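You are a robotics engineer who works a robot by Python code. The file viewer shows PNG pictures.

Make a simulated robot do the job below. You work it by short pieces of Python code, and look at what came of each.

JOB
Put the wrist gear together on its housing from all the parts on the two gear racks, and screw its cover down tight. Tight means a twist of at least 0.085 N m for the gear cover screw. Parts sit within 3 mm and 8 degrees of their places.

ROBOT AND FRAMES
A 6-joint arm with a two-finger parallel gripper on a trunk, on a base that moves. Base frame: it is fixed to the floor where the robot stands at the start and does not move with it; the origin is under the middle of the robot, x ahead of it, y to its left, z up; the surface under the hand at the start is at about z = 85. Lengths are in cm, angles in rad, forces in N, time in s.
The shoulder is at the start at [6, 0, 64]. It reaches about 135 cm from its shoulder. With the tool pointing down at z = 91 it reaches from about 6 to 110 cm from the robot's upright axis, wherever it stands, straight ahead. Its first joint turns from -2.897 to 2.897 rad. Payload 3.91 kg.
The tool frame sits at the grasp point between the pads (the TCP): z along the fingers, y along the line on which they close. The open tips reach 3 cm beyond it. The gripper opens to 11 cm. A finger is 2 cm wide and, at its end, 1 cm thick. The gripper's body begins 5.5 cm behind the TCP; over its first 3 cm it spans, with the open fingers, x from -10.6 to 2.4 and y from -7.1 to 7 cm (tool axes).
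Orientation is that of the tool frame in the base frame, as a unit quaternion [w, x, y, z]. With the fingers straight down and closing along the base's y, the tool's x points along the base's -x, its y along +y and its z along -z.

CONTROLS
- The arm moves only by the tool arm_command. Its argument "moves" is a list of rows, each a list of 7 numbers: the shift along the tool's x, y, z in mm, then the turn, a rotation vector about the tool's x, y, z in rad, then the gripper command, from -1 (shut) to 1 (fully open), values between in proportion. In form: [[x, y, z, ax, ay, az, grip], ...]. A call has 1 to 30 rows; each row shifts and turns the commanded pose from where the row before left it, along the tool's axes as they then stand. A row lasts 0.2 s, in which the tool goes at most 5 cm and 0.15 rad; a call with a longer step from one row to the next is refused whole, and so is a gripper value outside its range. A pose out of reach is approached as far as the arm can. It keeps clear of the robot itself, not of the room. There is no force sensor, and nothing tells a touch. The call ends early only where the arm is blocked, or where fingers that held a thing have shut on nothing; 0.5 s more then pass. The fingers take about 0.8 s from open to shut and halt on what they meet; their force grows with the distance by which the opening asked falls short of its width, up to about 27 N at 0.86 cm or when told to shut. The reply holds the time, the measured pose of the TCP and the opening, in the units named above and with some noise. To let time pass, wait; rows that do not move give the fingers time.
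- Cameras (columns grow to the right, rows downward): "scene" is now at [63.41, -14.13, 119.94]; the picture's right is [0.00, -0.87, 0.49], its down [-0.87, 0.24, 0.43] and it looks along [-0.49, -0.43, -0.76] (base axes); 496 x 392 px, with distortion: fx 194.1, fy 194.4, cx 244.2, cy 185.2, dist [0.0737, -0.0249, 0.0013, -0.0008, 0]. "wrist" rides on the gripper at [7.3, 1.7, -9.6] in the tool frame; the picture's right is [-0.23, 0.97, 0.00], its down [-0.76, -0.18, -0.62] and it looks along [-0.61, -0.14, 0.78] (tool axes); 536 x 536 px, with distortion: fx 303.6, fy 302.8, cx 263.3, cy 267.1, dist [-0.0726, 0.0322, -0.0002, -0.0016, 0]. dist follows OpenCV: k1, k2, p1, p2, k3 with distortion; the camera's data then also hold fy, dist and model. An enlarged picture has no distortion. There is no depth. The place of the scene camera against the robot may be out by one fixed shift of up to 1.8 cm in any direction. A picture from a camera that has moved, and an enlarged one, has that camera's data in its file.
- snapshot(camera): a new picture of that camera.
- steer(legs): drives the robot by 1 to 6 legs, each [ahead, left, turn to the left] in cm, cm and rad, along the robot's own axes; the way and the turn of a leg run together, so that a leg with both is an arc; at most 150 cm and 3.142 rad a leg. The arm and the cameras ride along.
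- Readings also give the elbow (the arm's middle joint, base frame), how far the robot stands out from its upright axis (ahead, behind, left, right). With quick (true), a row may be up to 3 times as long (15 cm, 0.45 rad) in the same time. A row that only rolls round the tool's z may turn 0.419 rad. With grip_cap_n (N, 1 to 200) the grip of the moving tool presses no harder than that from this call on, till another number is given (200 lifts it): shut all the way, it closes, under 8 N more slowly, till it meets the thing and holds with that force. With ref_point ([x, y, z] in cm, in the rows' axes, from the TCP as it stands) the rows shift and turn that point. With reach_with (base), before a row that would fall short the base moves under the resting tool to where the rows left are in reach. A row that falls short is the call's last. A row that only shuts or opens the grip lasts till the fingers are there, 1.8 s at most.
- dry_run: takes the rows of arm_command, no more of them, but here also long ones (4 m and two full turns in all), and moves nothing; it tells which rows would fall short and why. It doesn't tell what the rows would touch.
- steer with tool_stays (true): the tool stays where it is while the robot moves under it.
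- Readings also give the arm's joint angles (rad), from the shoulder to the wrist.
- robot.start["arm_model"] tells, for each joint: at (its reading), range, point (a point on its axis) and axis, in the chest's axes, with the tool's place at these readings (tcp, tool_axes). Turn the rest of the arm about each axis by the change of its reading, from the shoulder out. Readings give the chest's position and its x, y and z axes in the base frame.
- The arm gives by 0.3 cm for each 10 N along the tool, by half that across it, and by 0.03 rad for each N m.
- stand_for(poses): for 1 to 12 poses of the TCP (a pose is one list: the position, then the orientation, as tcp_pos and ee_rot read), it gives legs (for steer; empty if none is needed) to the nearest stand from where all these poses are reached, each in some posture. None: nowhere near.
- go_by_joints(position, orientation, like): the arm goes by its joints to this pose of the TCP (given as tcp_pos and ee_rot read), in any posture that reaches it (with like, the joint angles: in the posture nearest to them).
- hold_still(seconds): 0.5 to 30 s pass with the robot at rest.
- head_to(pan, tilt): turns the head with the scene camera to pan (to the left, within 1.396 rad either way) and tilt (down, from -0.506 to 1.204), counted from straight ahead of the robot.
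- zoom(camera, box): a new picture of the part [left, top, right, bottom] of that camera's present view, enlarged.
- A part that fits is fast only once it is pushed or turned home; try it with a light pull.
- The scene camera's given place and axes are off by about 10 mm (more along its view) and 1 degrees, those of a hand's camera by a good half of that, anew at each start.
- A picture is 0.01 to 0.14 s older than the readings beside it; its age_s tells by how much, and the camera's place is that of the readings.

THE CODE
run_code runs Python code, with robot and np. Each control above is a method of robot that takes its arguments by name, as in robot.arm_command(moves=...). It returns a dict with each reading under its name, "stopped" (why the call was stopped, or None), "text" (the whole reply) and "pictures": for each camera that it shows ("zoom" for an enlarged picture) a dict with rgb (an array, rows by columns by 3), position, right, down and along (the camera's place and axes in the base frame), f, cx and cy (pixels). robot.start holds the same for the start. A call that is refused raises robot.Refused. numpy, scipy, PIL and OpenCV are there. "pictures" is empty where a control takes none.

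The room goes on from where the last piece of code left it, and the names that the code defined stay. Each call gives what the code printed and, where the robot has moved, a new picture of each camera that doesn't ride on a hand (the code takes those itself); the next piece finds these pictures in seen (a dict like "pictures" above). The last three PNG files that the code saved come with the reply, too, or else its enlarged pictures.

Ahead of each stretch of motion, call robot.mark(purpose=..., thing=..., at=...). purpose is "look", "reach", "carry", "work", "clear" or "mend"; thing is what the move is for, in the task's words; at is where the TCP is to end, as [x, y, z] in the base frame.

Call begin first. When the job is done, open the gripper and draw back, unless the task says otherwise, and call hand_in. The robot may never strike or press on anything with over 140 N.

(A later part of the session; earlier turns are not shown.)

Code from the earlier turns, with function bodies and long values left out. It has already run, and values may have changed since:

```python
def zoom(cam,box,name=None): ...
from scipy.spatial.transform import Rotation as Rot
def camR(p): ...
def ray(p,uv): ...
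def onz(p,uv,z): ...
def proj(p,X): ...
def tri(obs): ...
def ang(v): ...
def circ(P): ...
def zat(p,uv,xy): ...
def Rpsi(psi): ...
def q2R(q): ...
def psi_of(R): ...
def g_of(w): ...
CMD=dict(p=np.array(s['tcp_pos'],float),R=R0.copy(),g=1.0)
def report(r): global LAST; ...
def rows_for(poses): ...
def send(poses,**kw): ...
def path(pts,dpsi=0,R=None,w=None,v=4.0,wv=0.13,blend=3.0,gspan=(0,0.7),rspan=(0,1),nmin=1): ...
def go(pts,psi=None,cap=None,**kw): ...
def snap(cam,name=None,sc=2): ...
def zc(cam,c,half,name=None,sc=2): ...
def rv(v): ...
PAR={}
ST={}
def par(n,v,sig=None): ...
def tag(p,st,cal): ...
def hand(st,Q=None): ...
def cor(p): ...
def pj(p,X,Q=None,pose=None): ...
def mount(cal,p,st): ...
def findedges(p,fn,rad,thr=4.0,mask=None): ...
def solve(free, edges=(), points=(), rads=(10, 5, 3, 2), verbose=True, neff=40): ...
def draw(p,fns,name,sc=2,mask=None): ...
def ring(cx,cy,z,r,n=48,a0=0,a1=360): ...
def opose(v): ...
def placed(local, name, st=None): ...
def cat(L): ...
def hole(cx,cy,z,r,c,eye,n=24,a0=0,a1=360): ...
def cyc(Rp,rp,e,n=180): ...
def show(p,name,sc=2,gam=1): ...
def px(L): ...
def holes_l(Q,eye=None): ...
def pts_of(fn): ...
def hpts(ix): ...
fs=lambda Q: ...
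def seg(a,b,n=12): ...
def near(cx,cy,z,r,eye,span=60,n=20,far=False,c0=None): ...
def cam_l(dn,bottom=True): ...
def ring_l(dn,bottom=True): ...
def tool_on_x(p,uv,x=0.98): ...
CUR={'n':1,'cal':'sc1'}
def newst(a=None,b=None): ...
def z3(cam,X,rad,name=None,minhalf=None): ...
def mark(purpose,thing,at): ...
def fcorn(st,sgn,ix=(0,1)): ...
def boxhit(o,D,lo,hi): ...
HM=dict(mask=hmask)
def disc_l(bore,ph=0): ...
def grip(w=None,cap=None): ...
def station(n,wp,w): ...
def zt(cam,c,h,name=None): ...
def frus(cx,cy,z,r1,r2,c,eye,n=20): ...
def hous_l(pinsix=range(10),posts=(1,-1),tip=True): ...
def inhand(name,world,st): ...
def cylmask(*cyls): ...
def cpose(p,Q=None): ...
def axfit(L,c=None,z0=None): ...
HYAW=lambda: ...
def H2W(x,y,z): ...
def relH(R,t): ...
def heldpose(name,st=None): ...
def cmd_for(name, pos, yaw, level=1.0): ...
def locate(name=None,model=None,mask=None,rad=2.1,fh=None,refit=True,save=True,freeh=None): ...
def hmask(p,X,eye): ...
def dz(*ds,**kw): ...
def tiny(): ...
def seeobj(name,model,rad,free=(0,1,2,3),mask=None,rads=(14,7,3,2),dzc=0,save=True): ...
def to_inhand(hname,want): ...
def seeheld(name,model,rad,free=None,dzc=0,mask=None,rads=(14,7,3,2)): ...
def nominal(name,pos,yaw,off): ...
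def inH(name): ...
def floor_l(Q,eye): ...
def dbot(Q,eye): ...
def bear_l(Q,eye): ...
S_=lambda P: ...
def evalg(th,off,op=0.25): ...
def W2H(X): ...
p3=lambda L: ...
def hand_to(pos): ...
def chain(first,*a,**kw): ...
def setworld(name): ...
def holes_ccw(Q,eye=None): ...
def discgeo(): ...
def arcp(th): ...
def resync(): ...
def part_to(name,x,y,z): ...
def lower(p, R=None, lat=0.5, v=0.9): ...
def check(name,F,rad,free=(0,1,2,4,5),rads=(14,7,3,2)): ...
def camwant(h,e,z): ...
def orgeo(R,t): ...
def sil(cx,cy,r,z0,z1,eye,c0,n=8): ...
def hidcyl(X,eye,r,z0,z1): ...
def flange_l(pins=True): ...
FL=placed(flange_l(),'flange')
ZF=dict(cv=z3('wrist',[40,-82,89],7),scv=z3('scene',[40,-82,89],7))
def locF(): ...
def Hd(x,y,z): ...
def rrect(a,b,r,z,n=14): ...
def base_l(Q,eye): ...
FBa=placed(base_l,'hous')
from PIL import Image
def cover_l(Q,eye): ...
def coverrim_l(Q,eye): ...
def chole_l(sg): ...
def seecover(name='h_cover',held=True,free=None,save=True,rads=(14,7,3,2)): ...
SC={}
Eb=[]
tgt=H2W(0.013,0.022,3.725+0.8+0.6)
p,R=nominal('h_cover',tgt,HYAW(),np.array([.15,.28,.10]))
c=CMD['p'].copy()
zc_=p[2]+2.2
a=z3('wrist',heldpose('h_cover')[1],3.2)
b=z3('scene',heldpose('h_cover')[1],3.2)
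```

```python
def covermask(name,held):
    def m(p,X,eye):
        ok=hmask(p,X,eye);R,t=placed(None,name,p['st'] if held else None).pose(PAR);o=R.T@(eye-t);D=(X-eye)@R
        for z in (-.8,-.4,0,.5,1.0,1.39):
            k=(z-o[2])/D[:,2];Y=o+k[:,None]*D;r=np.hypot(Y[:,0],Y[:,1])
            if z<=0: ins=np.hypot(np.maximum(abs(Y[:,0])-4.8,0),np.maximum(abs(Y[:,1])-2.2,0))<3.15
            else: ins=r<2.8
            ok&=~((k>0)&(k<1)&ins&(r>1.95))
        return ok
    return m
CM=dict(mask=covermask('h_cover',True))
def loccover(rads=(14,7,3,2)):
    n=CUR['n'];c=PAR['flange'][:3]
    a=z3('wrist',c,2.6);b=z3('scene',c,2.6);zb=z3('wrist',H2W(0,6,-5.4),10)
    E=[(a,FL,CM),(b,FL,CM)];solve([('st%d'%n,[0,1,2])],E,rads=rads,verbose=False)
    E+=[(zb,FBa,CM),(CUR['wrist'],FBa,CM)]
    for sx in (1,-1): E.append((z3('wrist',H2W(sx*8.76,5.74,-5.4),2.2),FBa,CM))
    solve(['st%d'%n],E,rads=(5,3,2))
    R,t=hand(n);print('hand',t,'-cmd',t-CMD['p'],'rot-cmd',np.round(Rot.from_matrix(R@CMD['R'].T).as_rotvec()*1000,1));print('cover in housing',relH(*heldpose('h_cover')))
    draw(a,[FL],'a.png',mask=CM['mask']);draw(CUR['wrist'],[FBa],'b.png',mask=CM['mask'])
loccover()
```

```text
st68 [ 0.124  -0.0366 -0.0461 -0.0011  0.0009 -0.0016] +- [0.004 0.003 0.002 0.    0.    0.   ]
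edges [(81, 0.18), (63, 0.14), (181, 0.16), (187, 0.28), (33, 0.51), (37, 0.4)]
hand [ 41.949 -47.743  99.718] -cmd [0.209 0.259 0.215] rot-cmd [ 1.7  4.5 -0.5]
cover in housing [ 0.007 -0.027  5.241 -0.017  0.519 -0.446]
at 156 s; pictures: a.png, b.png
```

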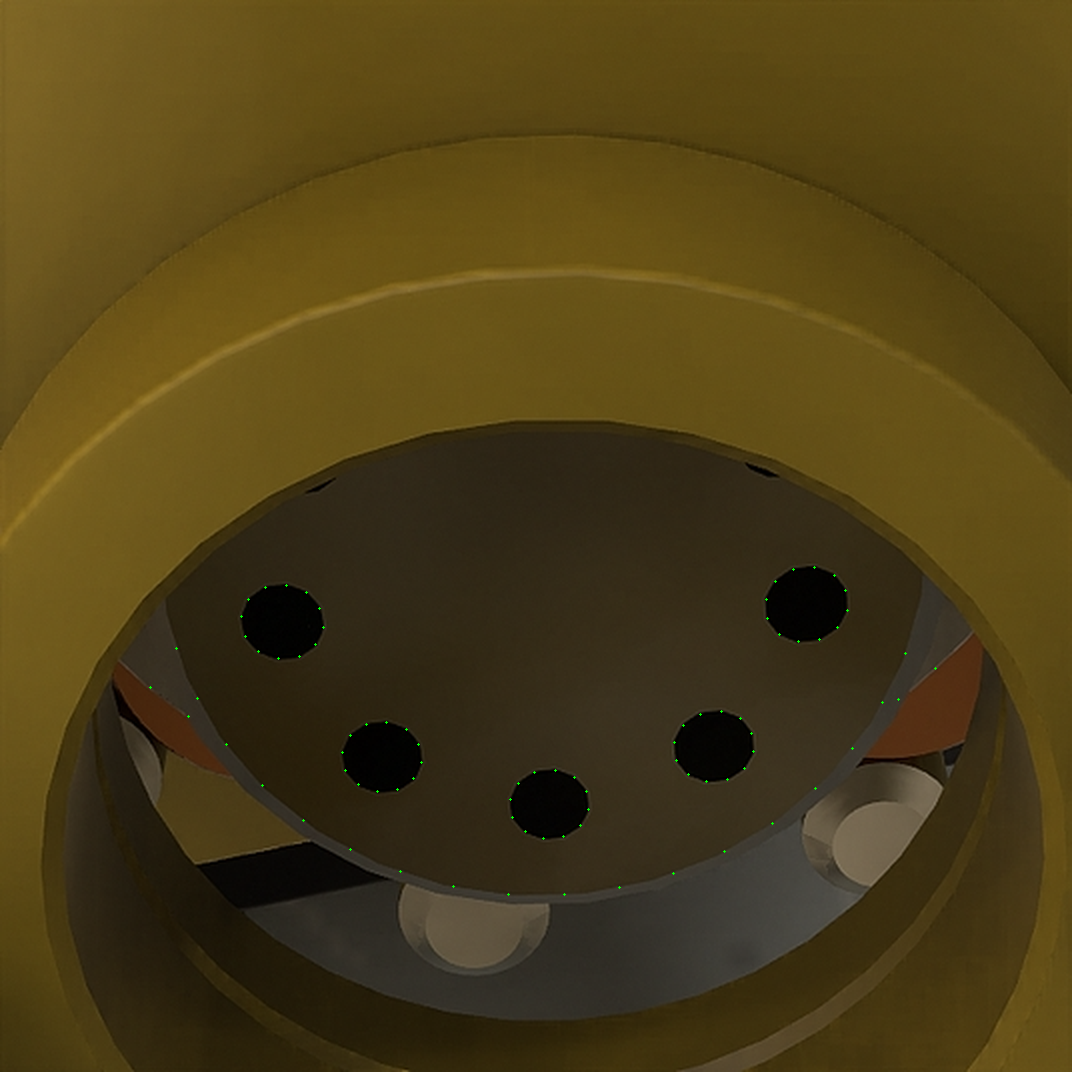

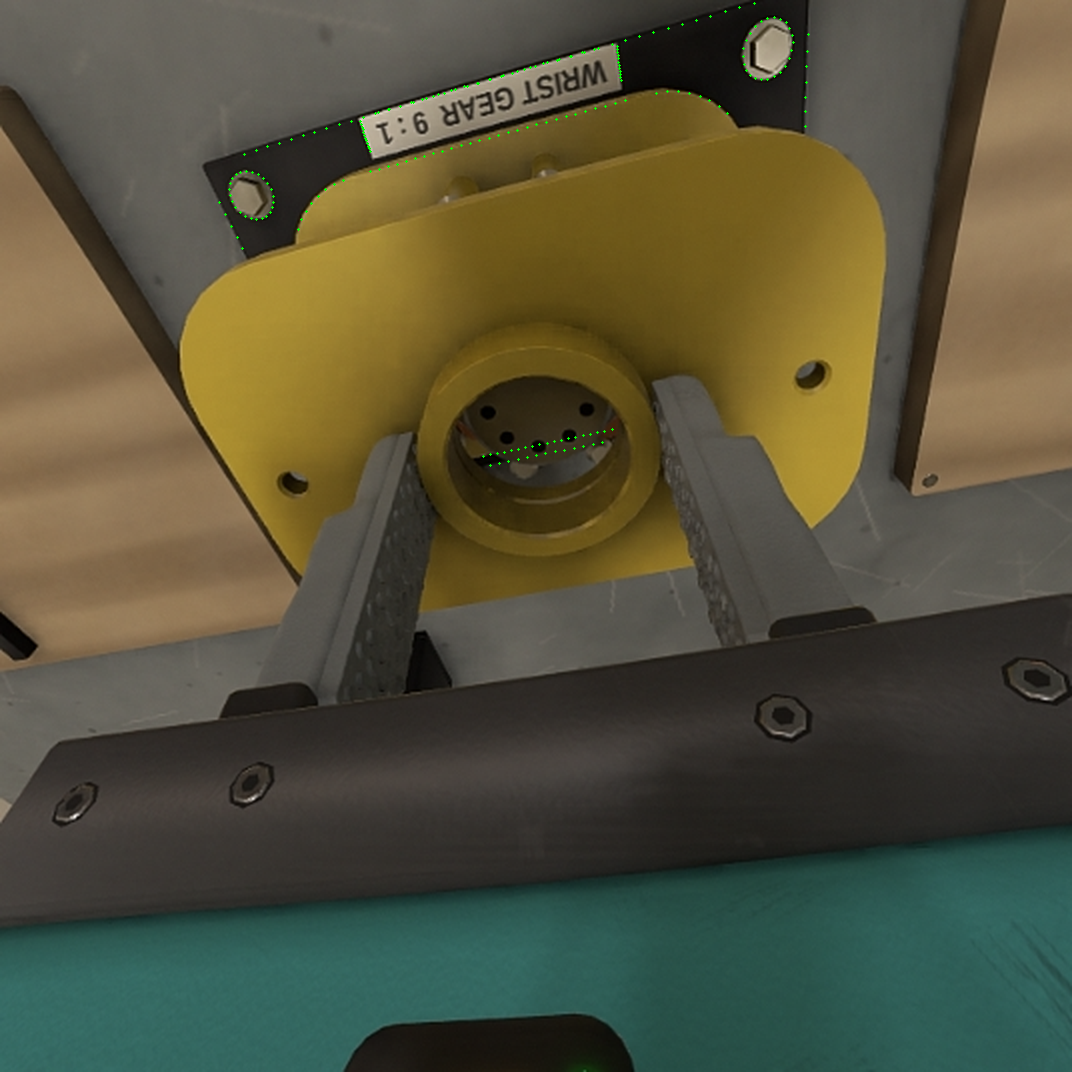

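```python
p=part_to('h_cover',0.005,0.012,2.0);print(p-CMD['p'])
lower(p,v=0.9,lat=.3)
newst();E=seecover(save=False);loccover()
```

```text
[-0.039  0.006 -3.241]
t 157.1 tcp [ 41.81 -47.91  96.59] psi -12.52 w 5.33 err [0.109 0.085 0.327] rot err [ 0.002  0.004 -0.   ] stopped None j [0.93, 0.007, 0.0, 1.758, 0.0, 1.377, -0.71]
station 69 hand [ 41.927 -47.79   96.558] -cmd [0.226 0.205 0.295] rot-cmd [4.5 2.6 0.9]
h_cover [-0.061   0.0017 -3.3438 90.2863  0.0007 -0.0074] +- [0.001 0.001 0.001 0.007 0.    0.   ]
edges [(90, 0.58), (86, 0.33), (154, 0.45), (51, 0.08), (55, 0.13), (55, 0.19), (99, 0.59), (39, 0.77)]
st69 [-0.0138  0.1003 -0.037  -0.0024  0.0021 -0.0005] +- [0.003 0.003 0.002 0.    0.    0.   ]
edges [(170, 0.28), (172, 0.32), (180, 0.4), (174, 0.28), (25, 0.63), (26, 0.89)]
hand [ 41.892 -47.716  96.515] -cmd [0.19  0.279 0.252] rot-cmd [2.1 4.7 0.4]
cover in housing [ 0.021  0.033  2.037  0.037 -2.349 -1.69 ]
at 157 s; pictures: scene, a.png, b.png
```

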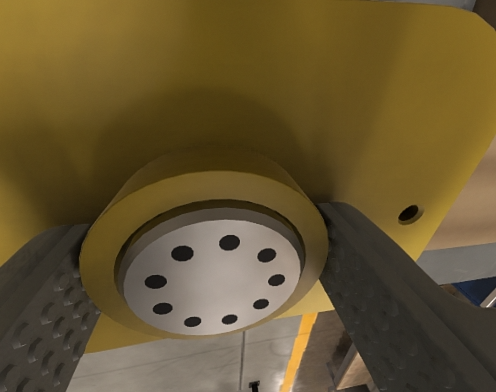

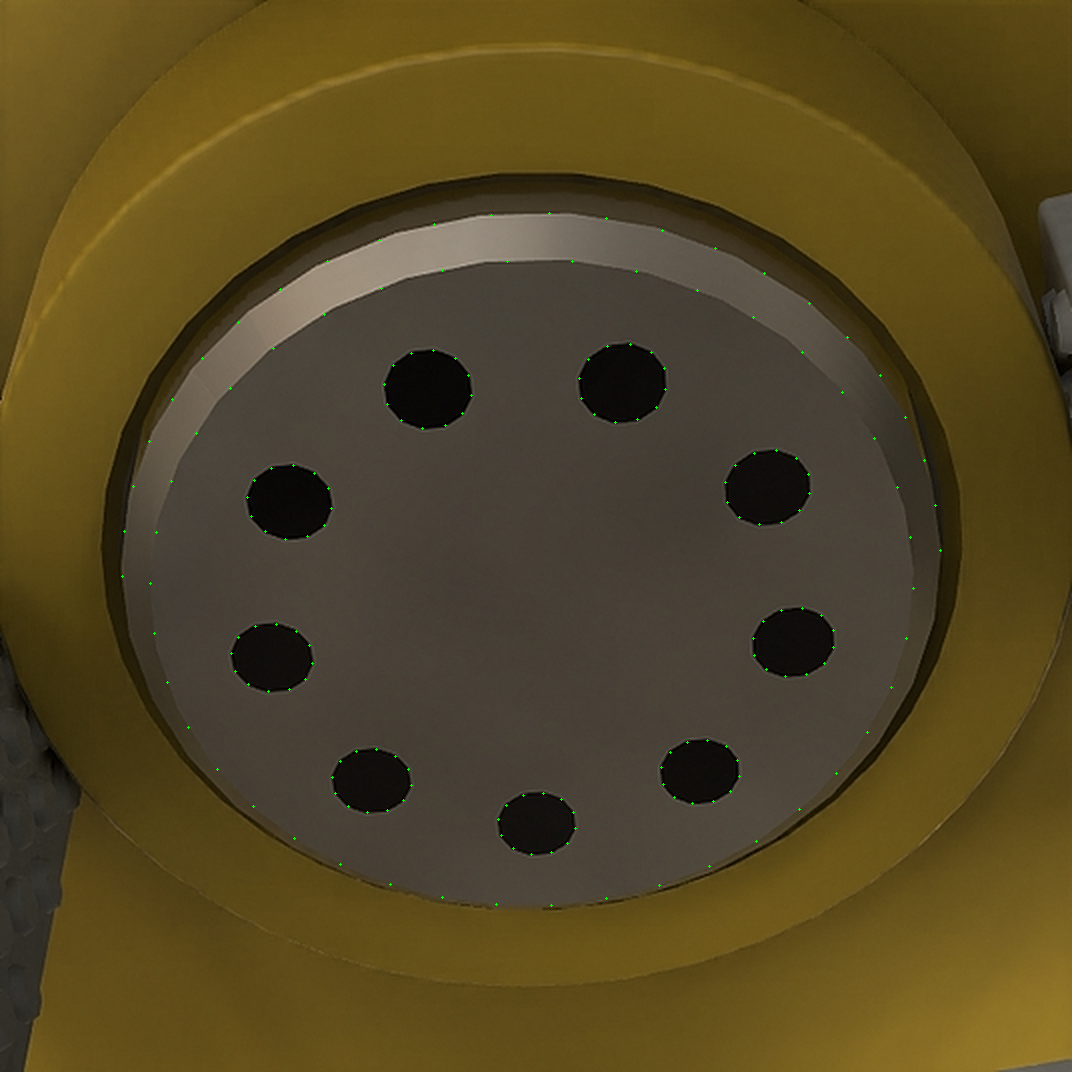

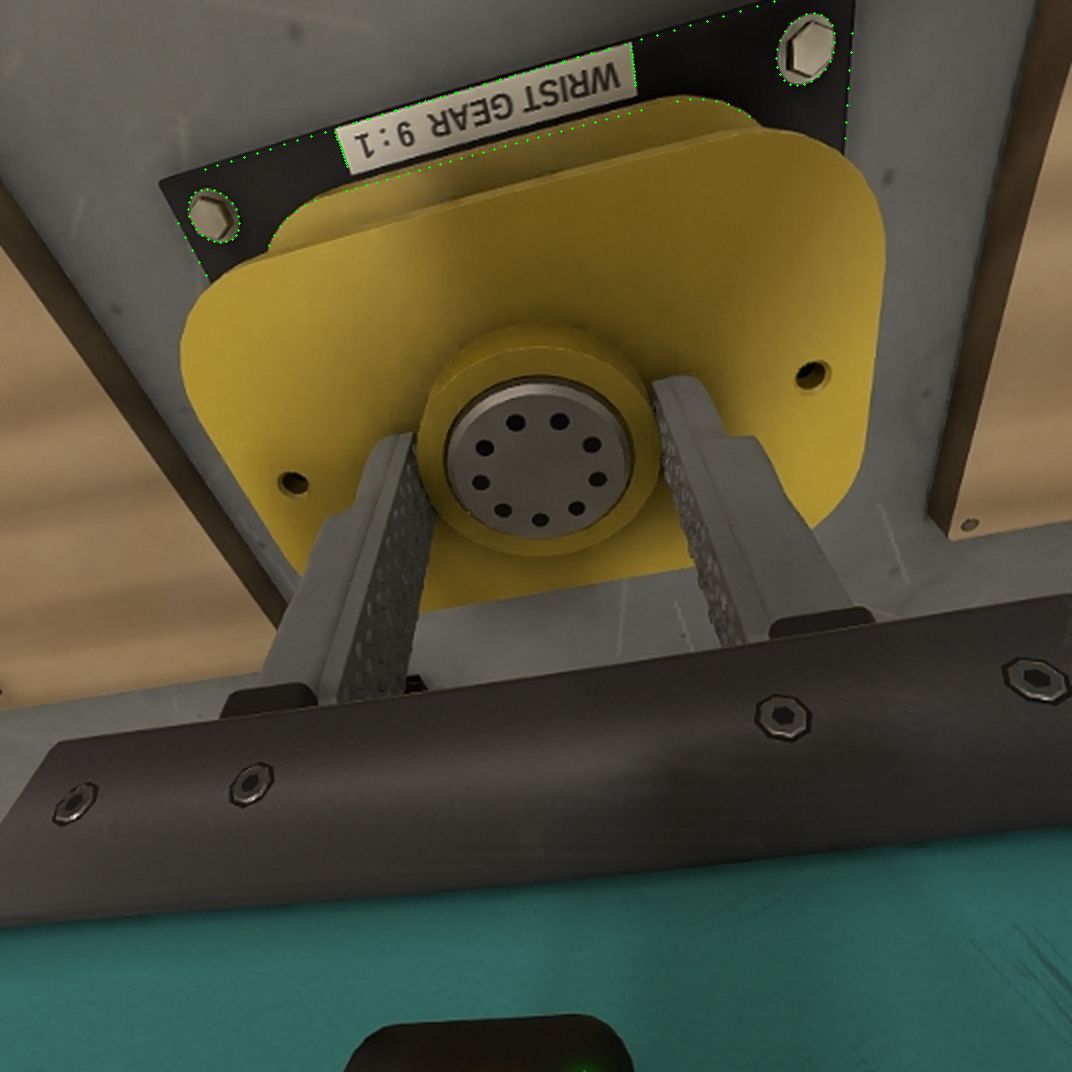

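```python
_cl=cover_l
def cover_l(Q,eye):
    Rb,hb,rb,cb,rh,ch,Xh,zb=Q['dcv']
    L=[near(0,0,hb,Rb,eye,span=115,n=50)]
    for sg in (1,-1): L+=[hole(sg*Xh,0,0,rh,ch,eye,24)]
    return cat(L)
p=part_to('h_cover',0.003,0.008,1.28);c=CMD['p'].copy()
send([(c+(p-c)*np.array([1,1,f]),CMD['R'],CMD['g']) for f in (.35,.7,1)])
newst();E=seecover(save=False);loccover()
```

```text
t 158.0 tcp [ 41.95 -47.97  96.04] psi -12.52 w 5.34 err [0.228 0.048 0.534] rot err [ 0.002  0.004 -0.   ] stopped None j [0.93, 0.009, 0.0, 1.766, 0.0, 1.368, -0.712]
station 70 hand [ 41.77  -47.731  96.04 ] -cmd [0.048 0.287 0.534] rot-cmd [2.  3.5 1.2]
h_cover [-0.063   0.0044 -3.3358 90.2782 -0.001  -0.0046] +- [0.001 0.001 0.001 0.008 0.    0.001]
edges [(36, 1.05), (32, 0.68), (82, 0.41), (52, 0.1), (55, 0.19), (54, 0.32), (99, 0.61), (30, 0.82)]
st70 [ 0.1069  0.0225 -0.0527 -0.0024  0.0014 -0.0012] +- [0.003 0.003 0.002 0.    0.    0.   ]
edges [(162, 0.28), (171, 0.29), (178, 0.25), (165, 0.26), (32, 0.71), (29, 0.41)]
hand [ 41.859 -47.739  95.985] -cmd [0.137 0.279 0.479] rot-cmd [-0.4  5.   0.1]
cover in housing [-0.014  0.061  1.515  0.012  0.191  2.392]
at 158 s; pictures: scene, a.png, b.png
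```

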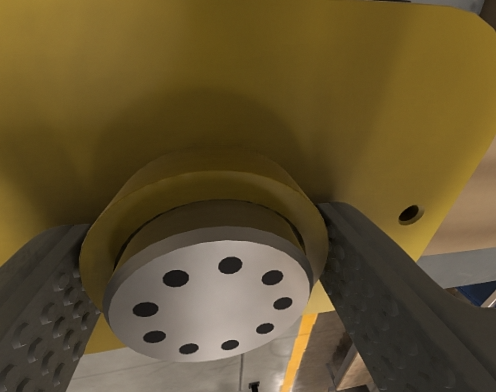

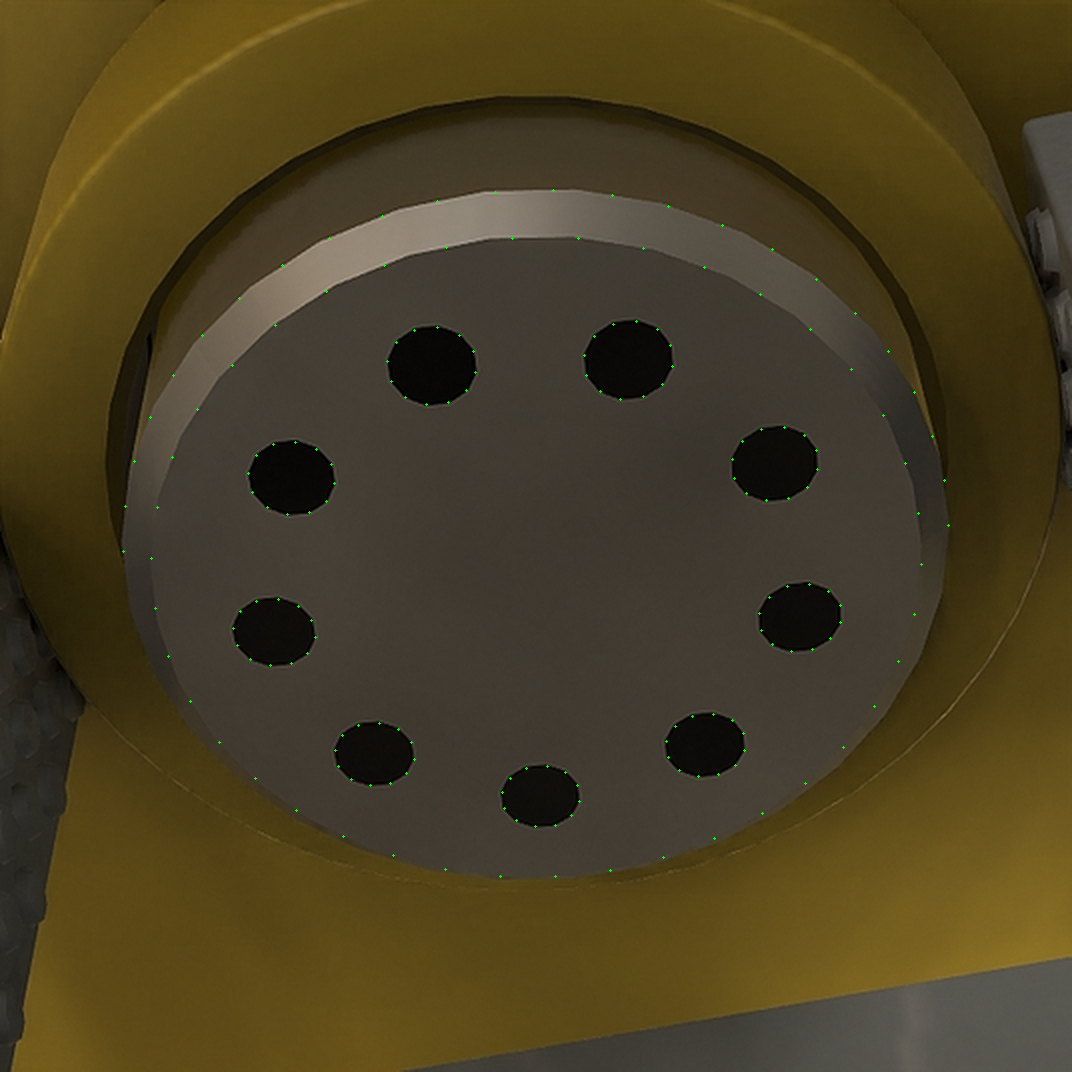

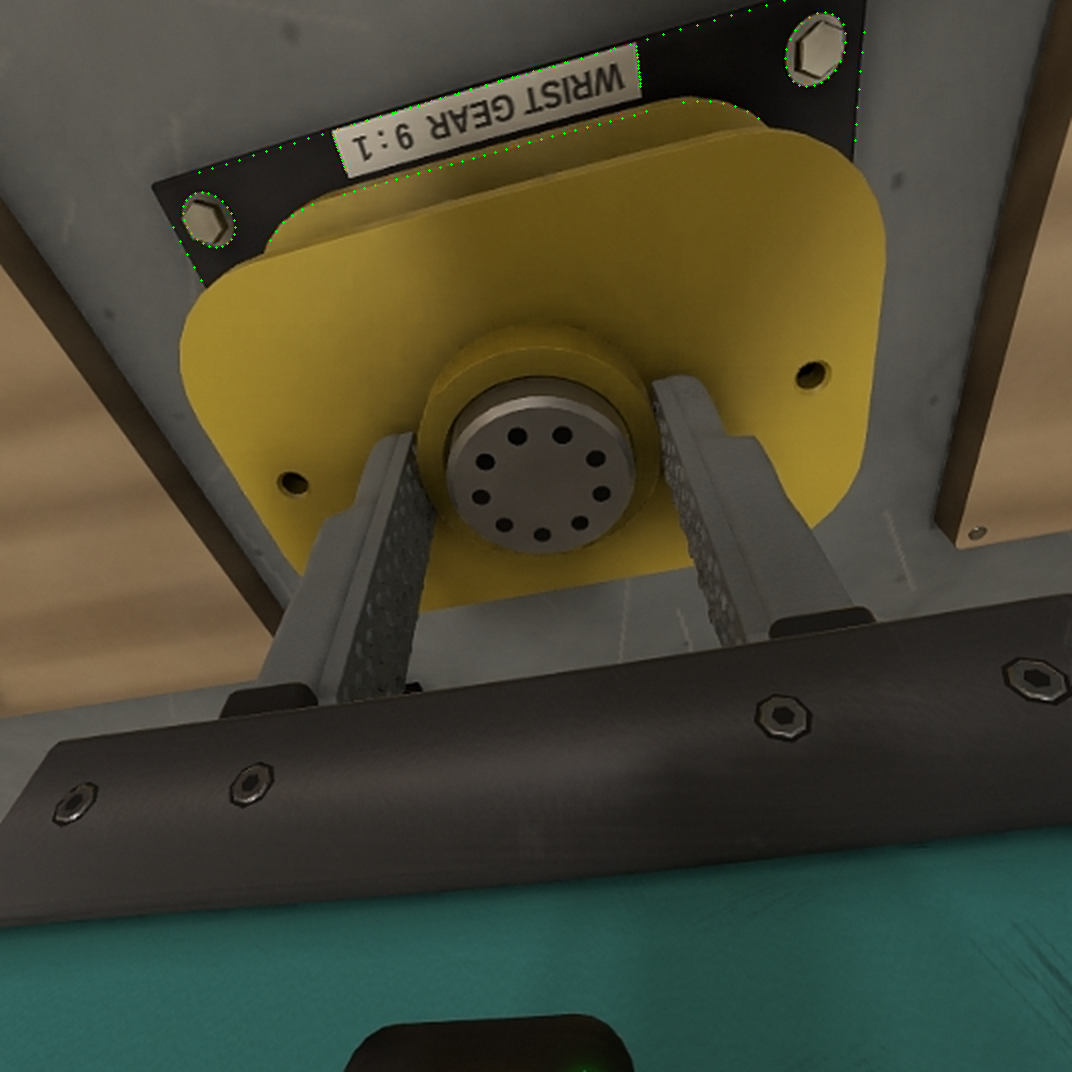

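```python
def posthole_l(sg):
    def f(Q,eye):
        Rp,zs,Rq,zq=Q['hd'];r1,r2,c,rq,rh,ch,t1,t2=Q['hd2']
        return cat([ring(sg*Rq,0,zq,rh+ch,40)[:2],ring(sg*Rq,0,zq-ch,rh,40)[:2]])
    return f
print(PAR['hd'],PAR['hd2'])
ims=[]
for sg in (1,-1):
    a=z3('wrist',H2W(sg*6.42,0,1.3),.6);a2=dict(a);a2['rgb']=(255*(a['rgb']/255.)**.45).astype(np.uint8)
    draw(a2,[placed(posthole_l(sg),'hous'),placed(chole_l(sg),'h_cover',CUR['n'])],'t.png',sc=4);ims.append(np.array(Image.open('t.png'))[700:1450,700:1450])
Image.fromarray(np.hstack(ims)).save('a.png')
import os;os.remove('t.png')
```

```text
[4.416 0.517 6.418 0.702] [0.321 0.503 0.185 0.888 0.314 0.075 0.28  0.403]
at 158 s; pictures: a.png
```

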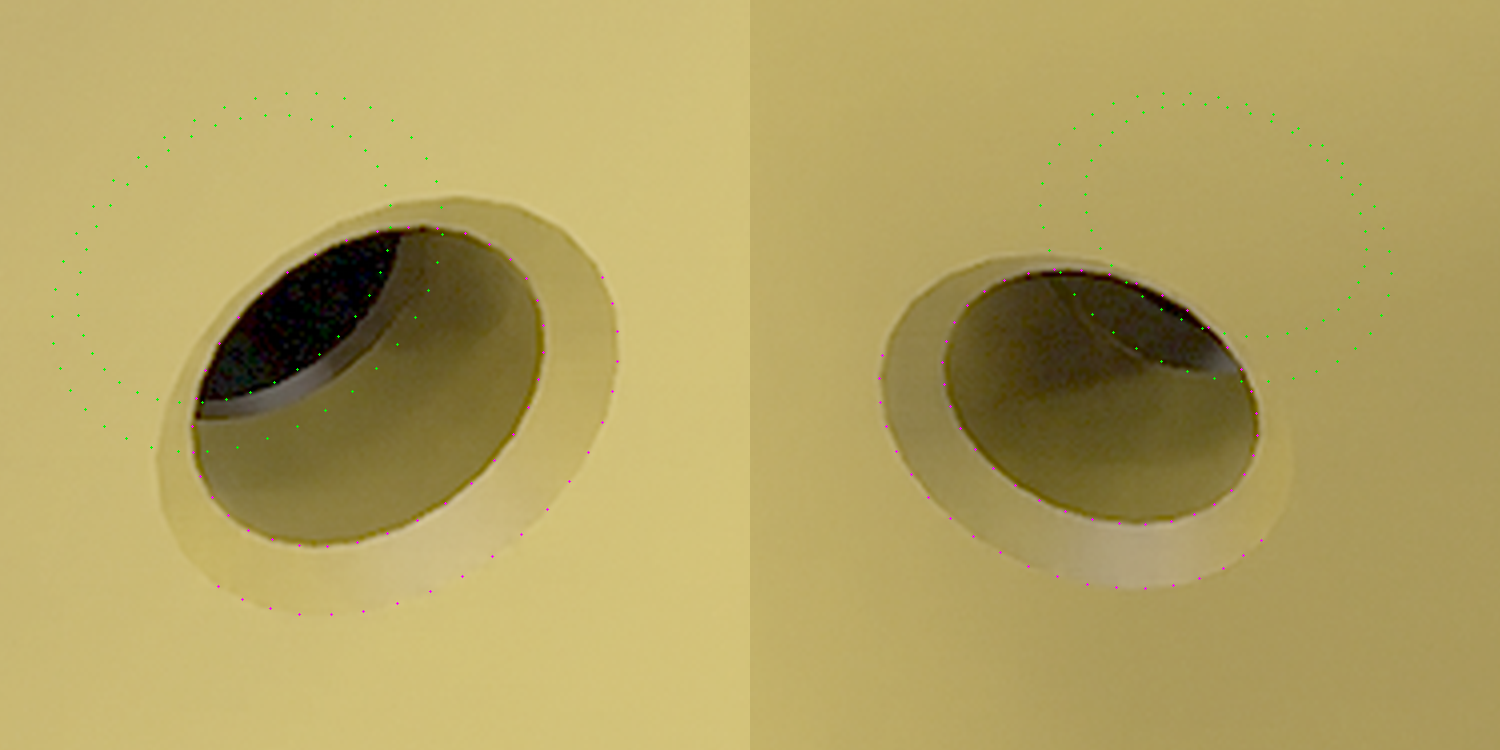

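```python
def phedge_l(sg):
    def f(Q,eye):
        return ring(sg*6.418,0,.702-.075,.314,120)[:2]
    return f
def throughmask(name,held):
    def m(p,X,eye):
        ok=hmask(p,X,eye);R,t=placed(None,name,p['st'] if held else None).pose(PAR);o=R.T@(eye-t);D=(X-eye)@R
        for z,r in ((-.1,.305),(-.8,.33)):
            k=(z-o[2])/D[:,2];Y=o+k[:,None]*D;ok&=np.hypot(abs(Y[:,0])-6.42,Y[:,1])<r
        return ok
    return m
def loccover2():
    n=CUR['n'];zb=z3('wrist',H2W(0,6,-5.4),10);TM=dict(mask=throughmask('h_cover',True))
    E=[(zb,FBa,CM),(CUR['wrist'],FBa,CM)]
    for sx in (1,-1): E.append((z3('wrist',H2W(sx*8.76,5.74,-5.4),2.2),FBa,CM))
    Ep=[(z3('wrist',H2W(sg*6.42,0,1.3),.6),placed(phedge_l(sg),'hous'),TM) for sg in (1,-1)]
    c=PAR['flange'][:3];a=z3('wrist',c,2.6);b=z3('scene',c,2.6)
    solve(['st%d'%n,('flange',[0,1,3])],E+Ep+[(a,FL,CM),(b,FL,CM)],rads=(5,3,2))
    R,t=hand(n);print('hand',t,'-cmd',t-CMD['p'],'rot-cmd',np.round(Rot.from_matrix(R@CMD['R'].T).as_rotvec()*1000,1));print('cover in housing',relH(*heldpose('h_cover')),'flange',inH('flange'))
    ims=[]
    for a,F,_ in Ep:
        a2=dict(a);a2['rgb']=(255*(a['rgb']/255.)**.45).astype(np.uint8)
        draw(a2,[F],'a.png',sc=4,mask=TM['mask']);ims.append(np.array(Image.open('a.png'))[700:1450,700:1450])
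    Image.fromarray(np.hstack(ims)).save('a.png')
loccover2()
```

```text
st70 [ 0.0547 -0.0175 -0.0625 -0.0009 -0.0011 -0.0013] +- [0.008 0.008 0.003 0.    0.    0.   ]
flange [ 41.7986 -47.7288  94.8595 176.3084   0.0013   0.0021] +- [0.004 0.004 0.061]
edges [(182, 0.3), (165, 0.29), (30, 0.39), (30, 0.62), (6, 0.32), (4, 0.16), (161, 0.27), (171, 0.32)]
hand [ 41.83  -47.766  95.987] -cmd [0.109 0.252 0.481] rot-cmd [ 1.1  2.5 -0. ]
flange in housing [-0.016  0.043  3.725 98.531  2.326 -0.856]
cover in housing [-0.039  0.076  1.517  0.006 -1.939  0.409] flange [-0.016  0.043  3.725 98.531  2.326 -0.856]
at 158 s; pictures: a.png
```

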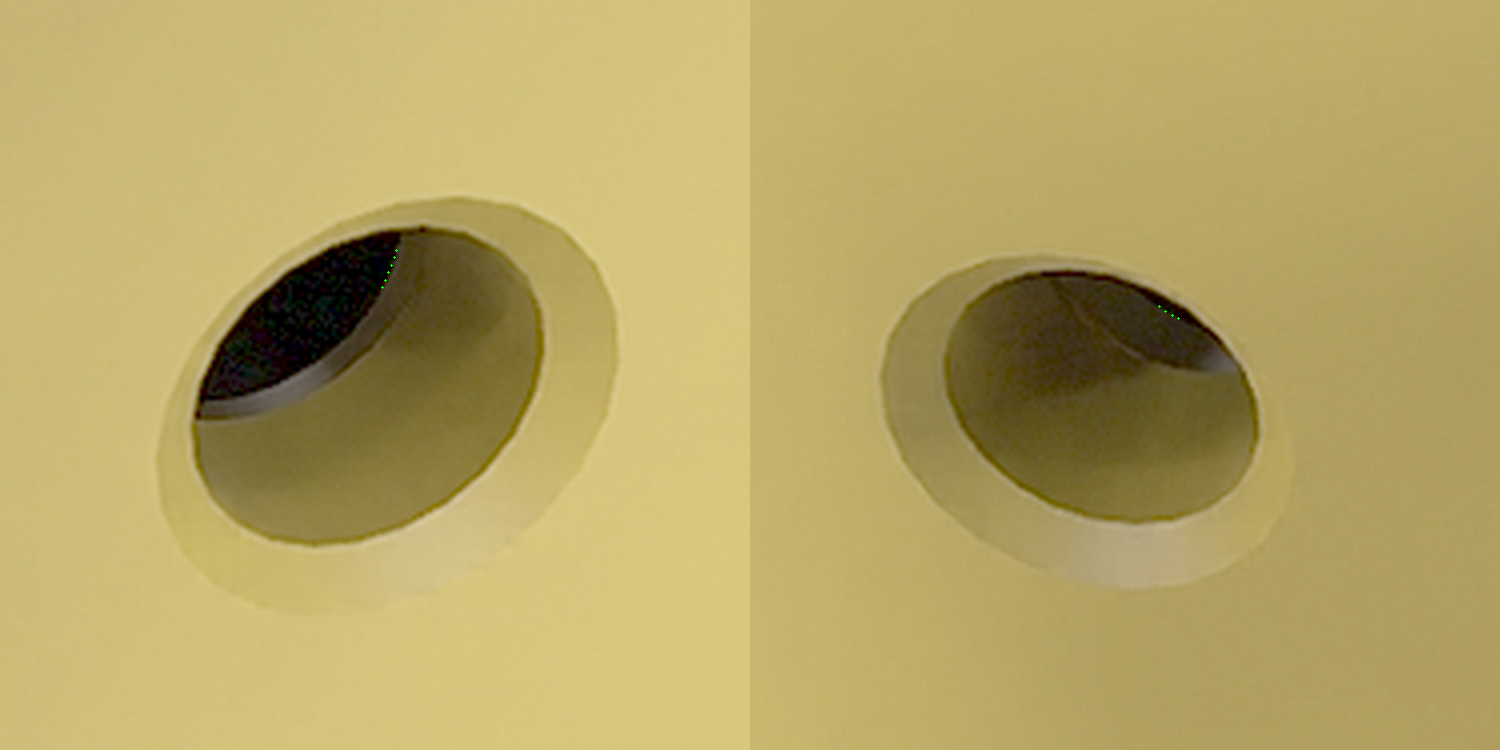

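```python
def throughmask(name,held):
    def m(p,X,eye):
        ok=hmask(p,X,eye);R,t=placed(None,name,p['st'] if held else None).pose(PAR);o=R.T@(eye-t);D=(X-eye)@R
        for z,r in ((-.1,.31),(-.7,.325)):
            k=(z-o[2])/D[:,2];Y=o+k[:,None]*D;ok&=np.hypot(abs(Y[:,0])-6.42,Y[:,1])<r
        return ok
    return m
dz(.15,.3)
newst();E=seecover(save=False);loccover();loccover2()
```

```text
t 158.7 tcp [ 41.96 -47.96  96.03] psi -12.52 w 5.35 err [0.238 0.058 0.224] rot err [ 0.002  0.004 -0.   ] stopped None j [0.93, 0.009, 0.0, 1.766, -0.002, 1.368, -0.71]
station 71 hand [ 41.784 -47.727  96.038] -cmd [0.062 0.291 0.232] rot-cmd [1.7 4.  0.8]
h_cover [-0.0619  0.0056 -3.3353 90.2828 -0.0016 -0.0049] +- [0.001 0.001 0.001 0.008 0.    0.001]
edges [(36, 1.04), (34, 0.82), (80, 0.4), (54, 0.1), (56, 0.27), (54, 0.29), (99, 0.5), (28, 0.89)]
st71 [ 0.0384 -0.0244 -0.0647 -0.0007 -0.0013 -0.0006] +- [0.003 0.003 0.002 0.    0.    0.   ]
edges [(161, 0.3), (171, 0.32), (179, 0.29), (164, 0.27), (30, 0.51), (29, 0.57)]
hand [ 41.833 -47.762  95.984] -cmd [0.111 0.256 0.178] rot-cmd [1.1 2.7 0.2]
cover in housing [-0.034  0.074  1.514  0.024 -2.062  1.164]
st71 [ 0.0498 -0.0268 -0.0615 -0.0005 -0.0007 -0.001 ] +- [0.006 0.006 0.002 0.    0.    0.   ]
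flange [ 41.8024 -47.7325  94.8595 176.3036   0.0013   0.0021] +- [0.003 0.003 0.06 ]
edges [(181, 0.29), (165, 0.29), (29, 0.55), (29, 0.44), (32, 0.09), (6, 0.44), (161, 0.25), (171, 0.3)]
hand [ 41.837 -47.765  95.982] -cmd [0.115 0.253 0.176] rot-cmd [ 1.2  3.3 -0.2]
flange in housing [-0.019  0.038  3.725 98.527  2.326 -0.856]
cover in housing [-0.037  0.071  1.513  0.002 -1.435  1.156] flange [-0.019  0.038  3.725 98.527  2.326 -0.856]
at 159 s; pictures: scene, b.png, a.png
```

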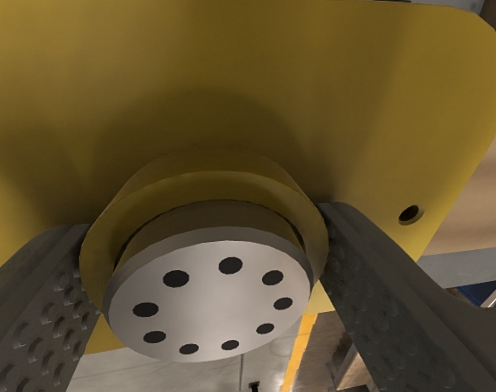

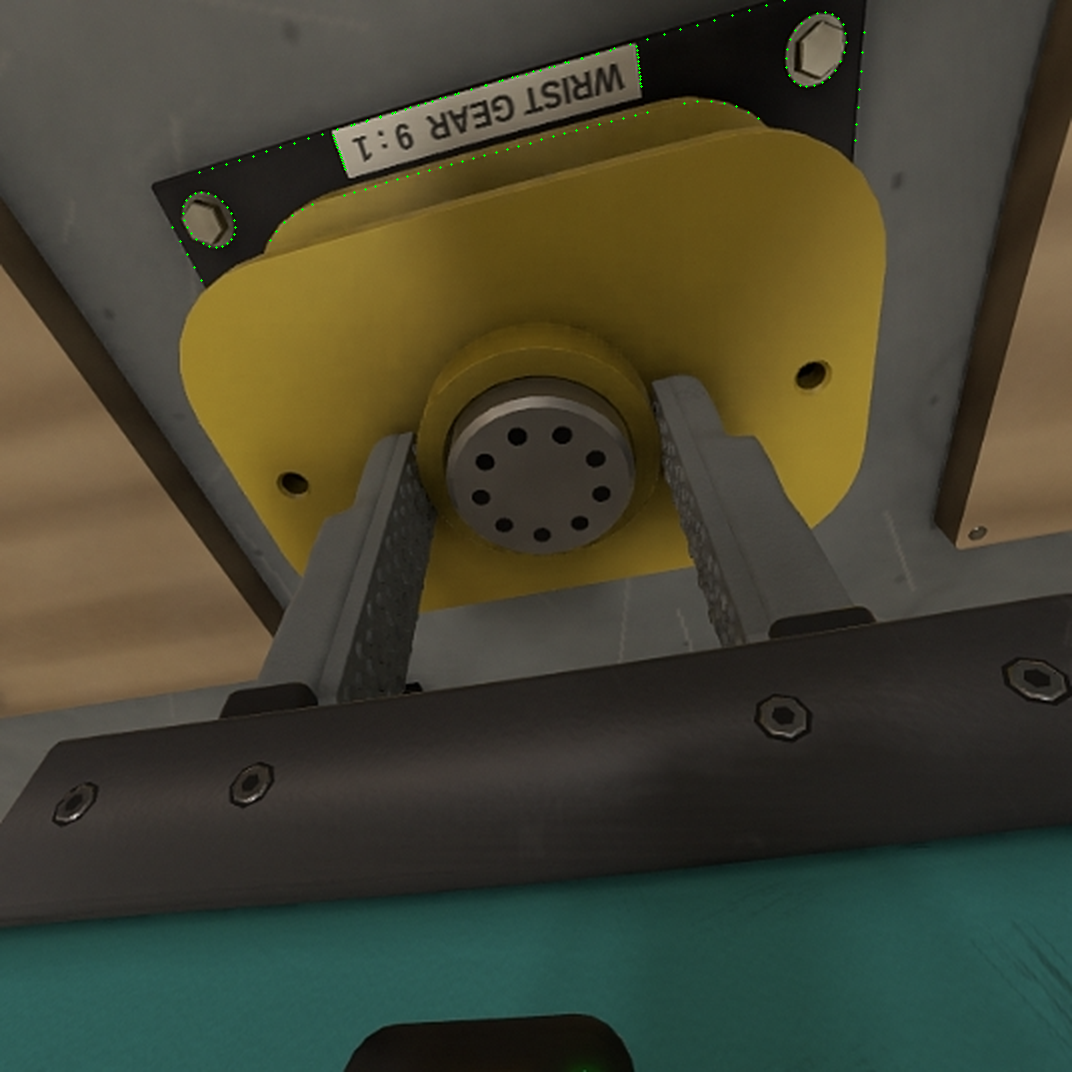

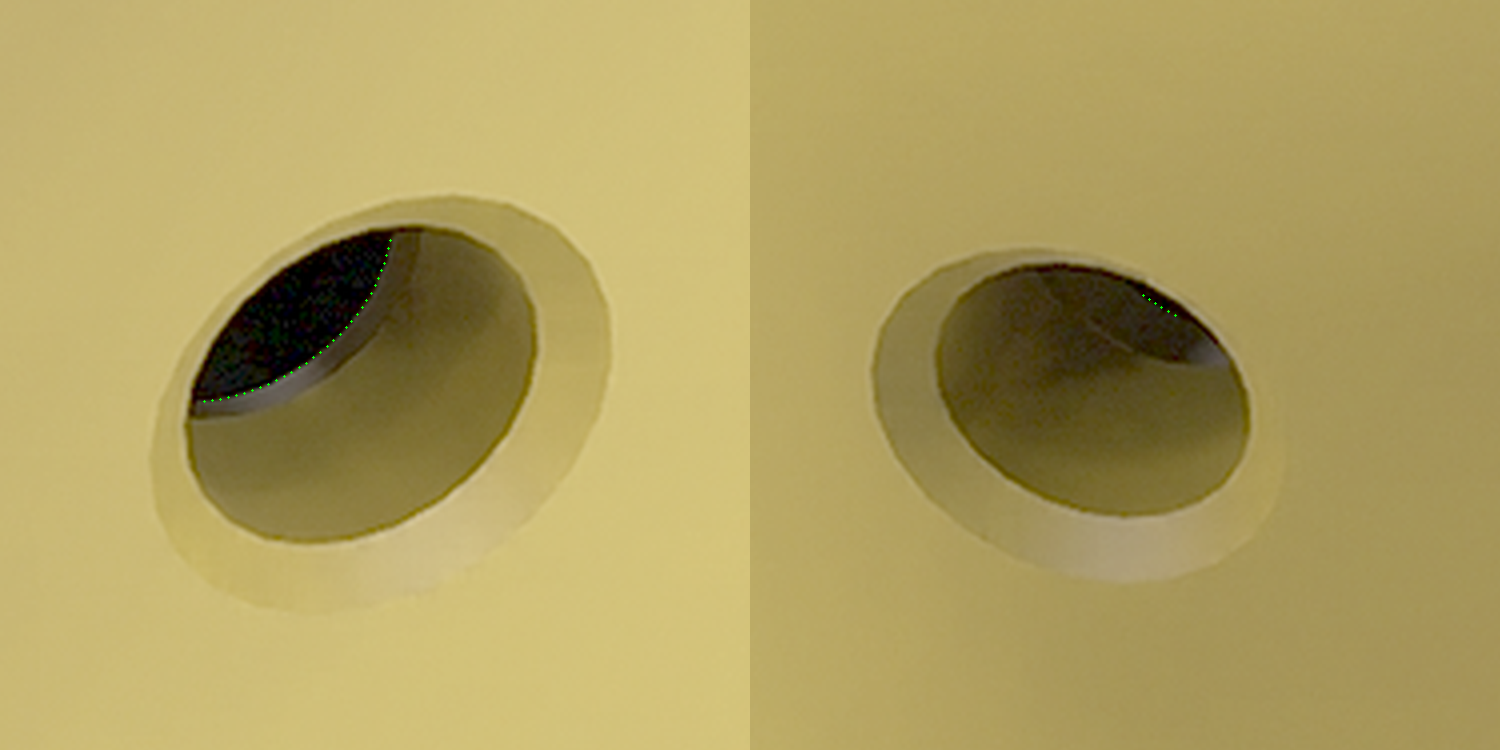

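```python
p=part_to('h_cover',0.003,-0.008,1.513+0.05);print(p-CMD['p'])
send([(p,CMD['R'],CMD['g'])])
newst();E=seecover(save=False);loccover();loccover2()
```

```text
[0.086 0.022 0.05 ]
t 159.3 tcp [ 41.98 -48.04  95.99] psi -12.52 w 5.35 err [ 0.173 -0.044  0.134] rot err [ 0.     0.004 -0.   ] stopped None j [0.929, 0.009, 0.0, 1.765, -0.002, 1.368, -0.71]
station 72 hand [ 41.88  -47.788  95.986] -cmd [0.073 0.208 0.13 ] rot-cmd [ 2.5  2.4 -2. ]
h_cover [-0.0634  0.0066 -3.3314 90.2906 -0.0007 -0.0069] +- [0.001 0.001 0.001 0.007 0.    0.001]
edges [(35, 0.63), (34, 0.57), (81, 0.49), (54, 0.11), (55, 0.19), (54, 0.18), (98, 0.65), (25, 0.86)]
st72 [-0.0083  0.0104 -0.0256 -0.0024 -0.0022  0.0024] +- [0.003 0.003 0.002 0.    0.    0.   ]
edges [(160, 0.36), (171, 0.34), (179, 0.36), (162, 0.34), (32, 0.52), (30, 0.88)]
hand [ 41.901 -47.784  95.983] -cmd [0.094 0.212 0.127] rot-cmd [0.1 0.2 0.5]
cover in housing [-0.042 -0.005  1.517  0.049 -6.739  0.649]
st72 [ 0.0737 -0.013   0.0017 -0.0016  0.0017  0.0011] +- [0.006 0.009 0.002 0.    0.    0.   ]
flange [ 41.8407 -47.7575  94.8595 176.4258   0.0013   0.0021] +- [0.003 0.004 0.061]
edges [(178, 0.31), (162, 0.33), (33, 0.6), (30, 0.56), (24, 0.1), (163, 0.26), (171, 0.3)]
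hand [ 41.941 -47.809  95.981] -cmd [0.133 0.187 0.125] rot-cmd [ 0.9  4.1 -0.9]
flange in housing [-0.036 -0.004  3.725 98.649  2.326 -0.856]
cover in housing [-0.058 -0.035  1.516 -0.029 -2.697  0.722] flange [-0.036 -0.004  3.725 98.649  2.326 -0.856]
at 159 s; pictures: scene, b.png, a.png
```

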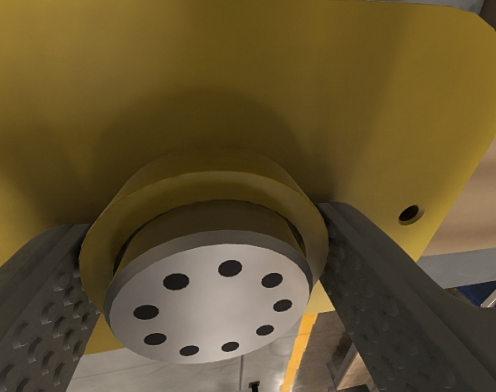

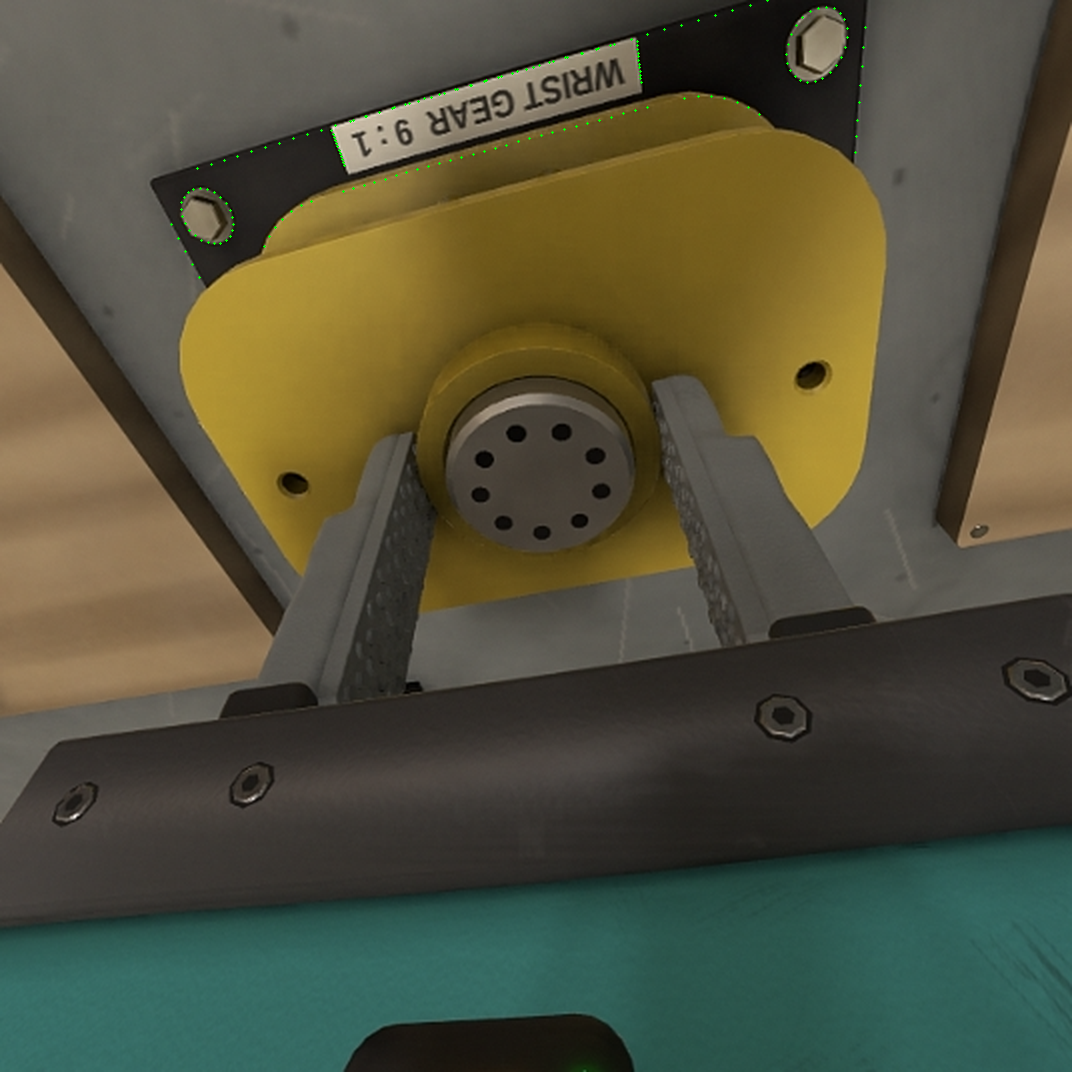

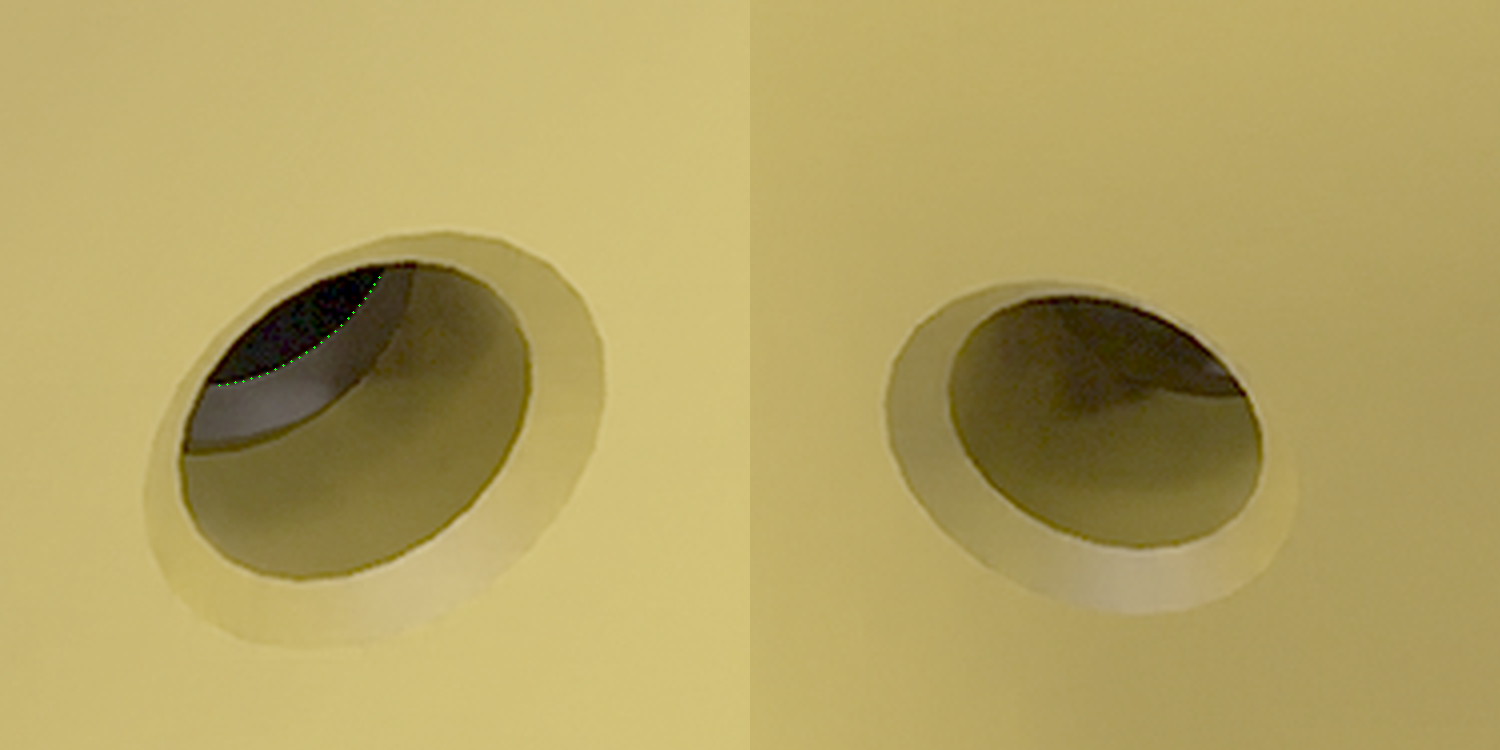

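```python
p=cor(SC['s2_67']);b2=onz(p,px((452,260)),86.73)[0];print(b2,zat(p,px((512,503)),b2[:2]))
show(SC['s1_67'],'a.png',gam=.6);show(ZF['scr1'],'b.png',gam=.6);show(ZF['scr2'],'c.png',gam=.6)
```

```text
[ 28.176 -85.113  86.73 ] (np.float64(87.82729007625316), np.float64(0.001821195009438521))
at 159 s; pictures: a.png, b.png, c.png
```

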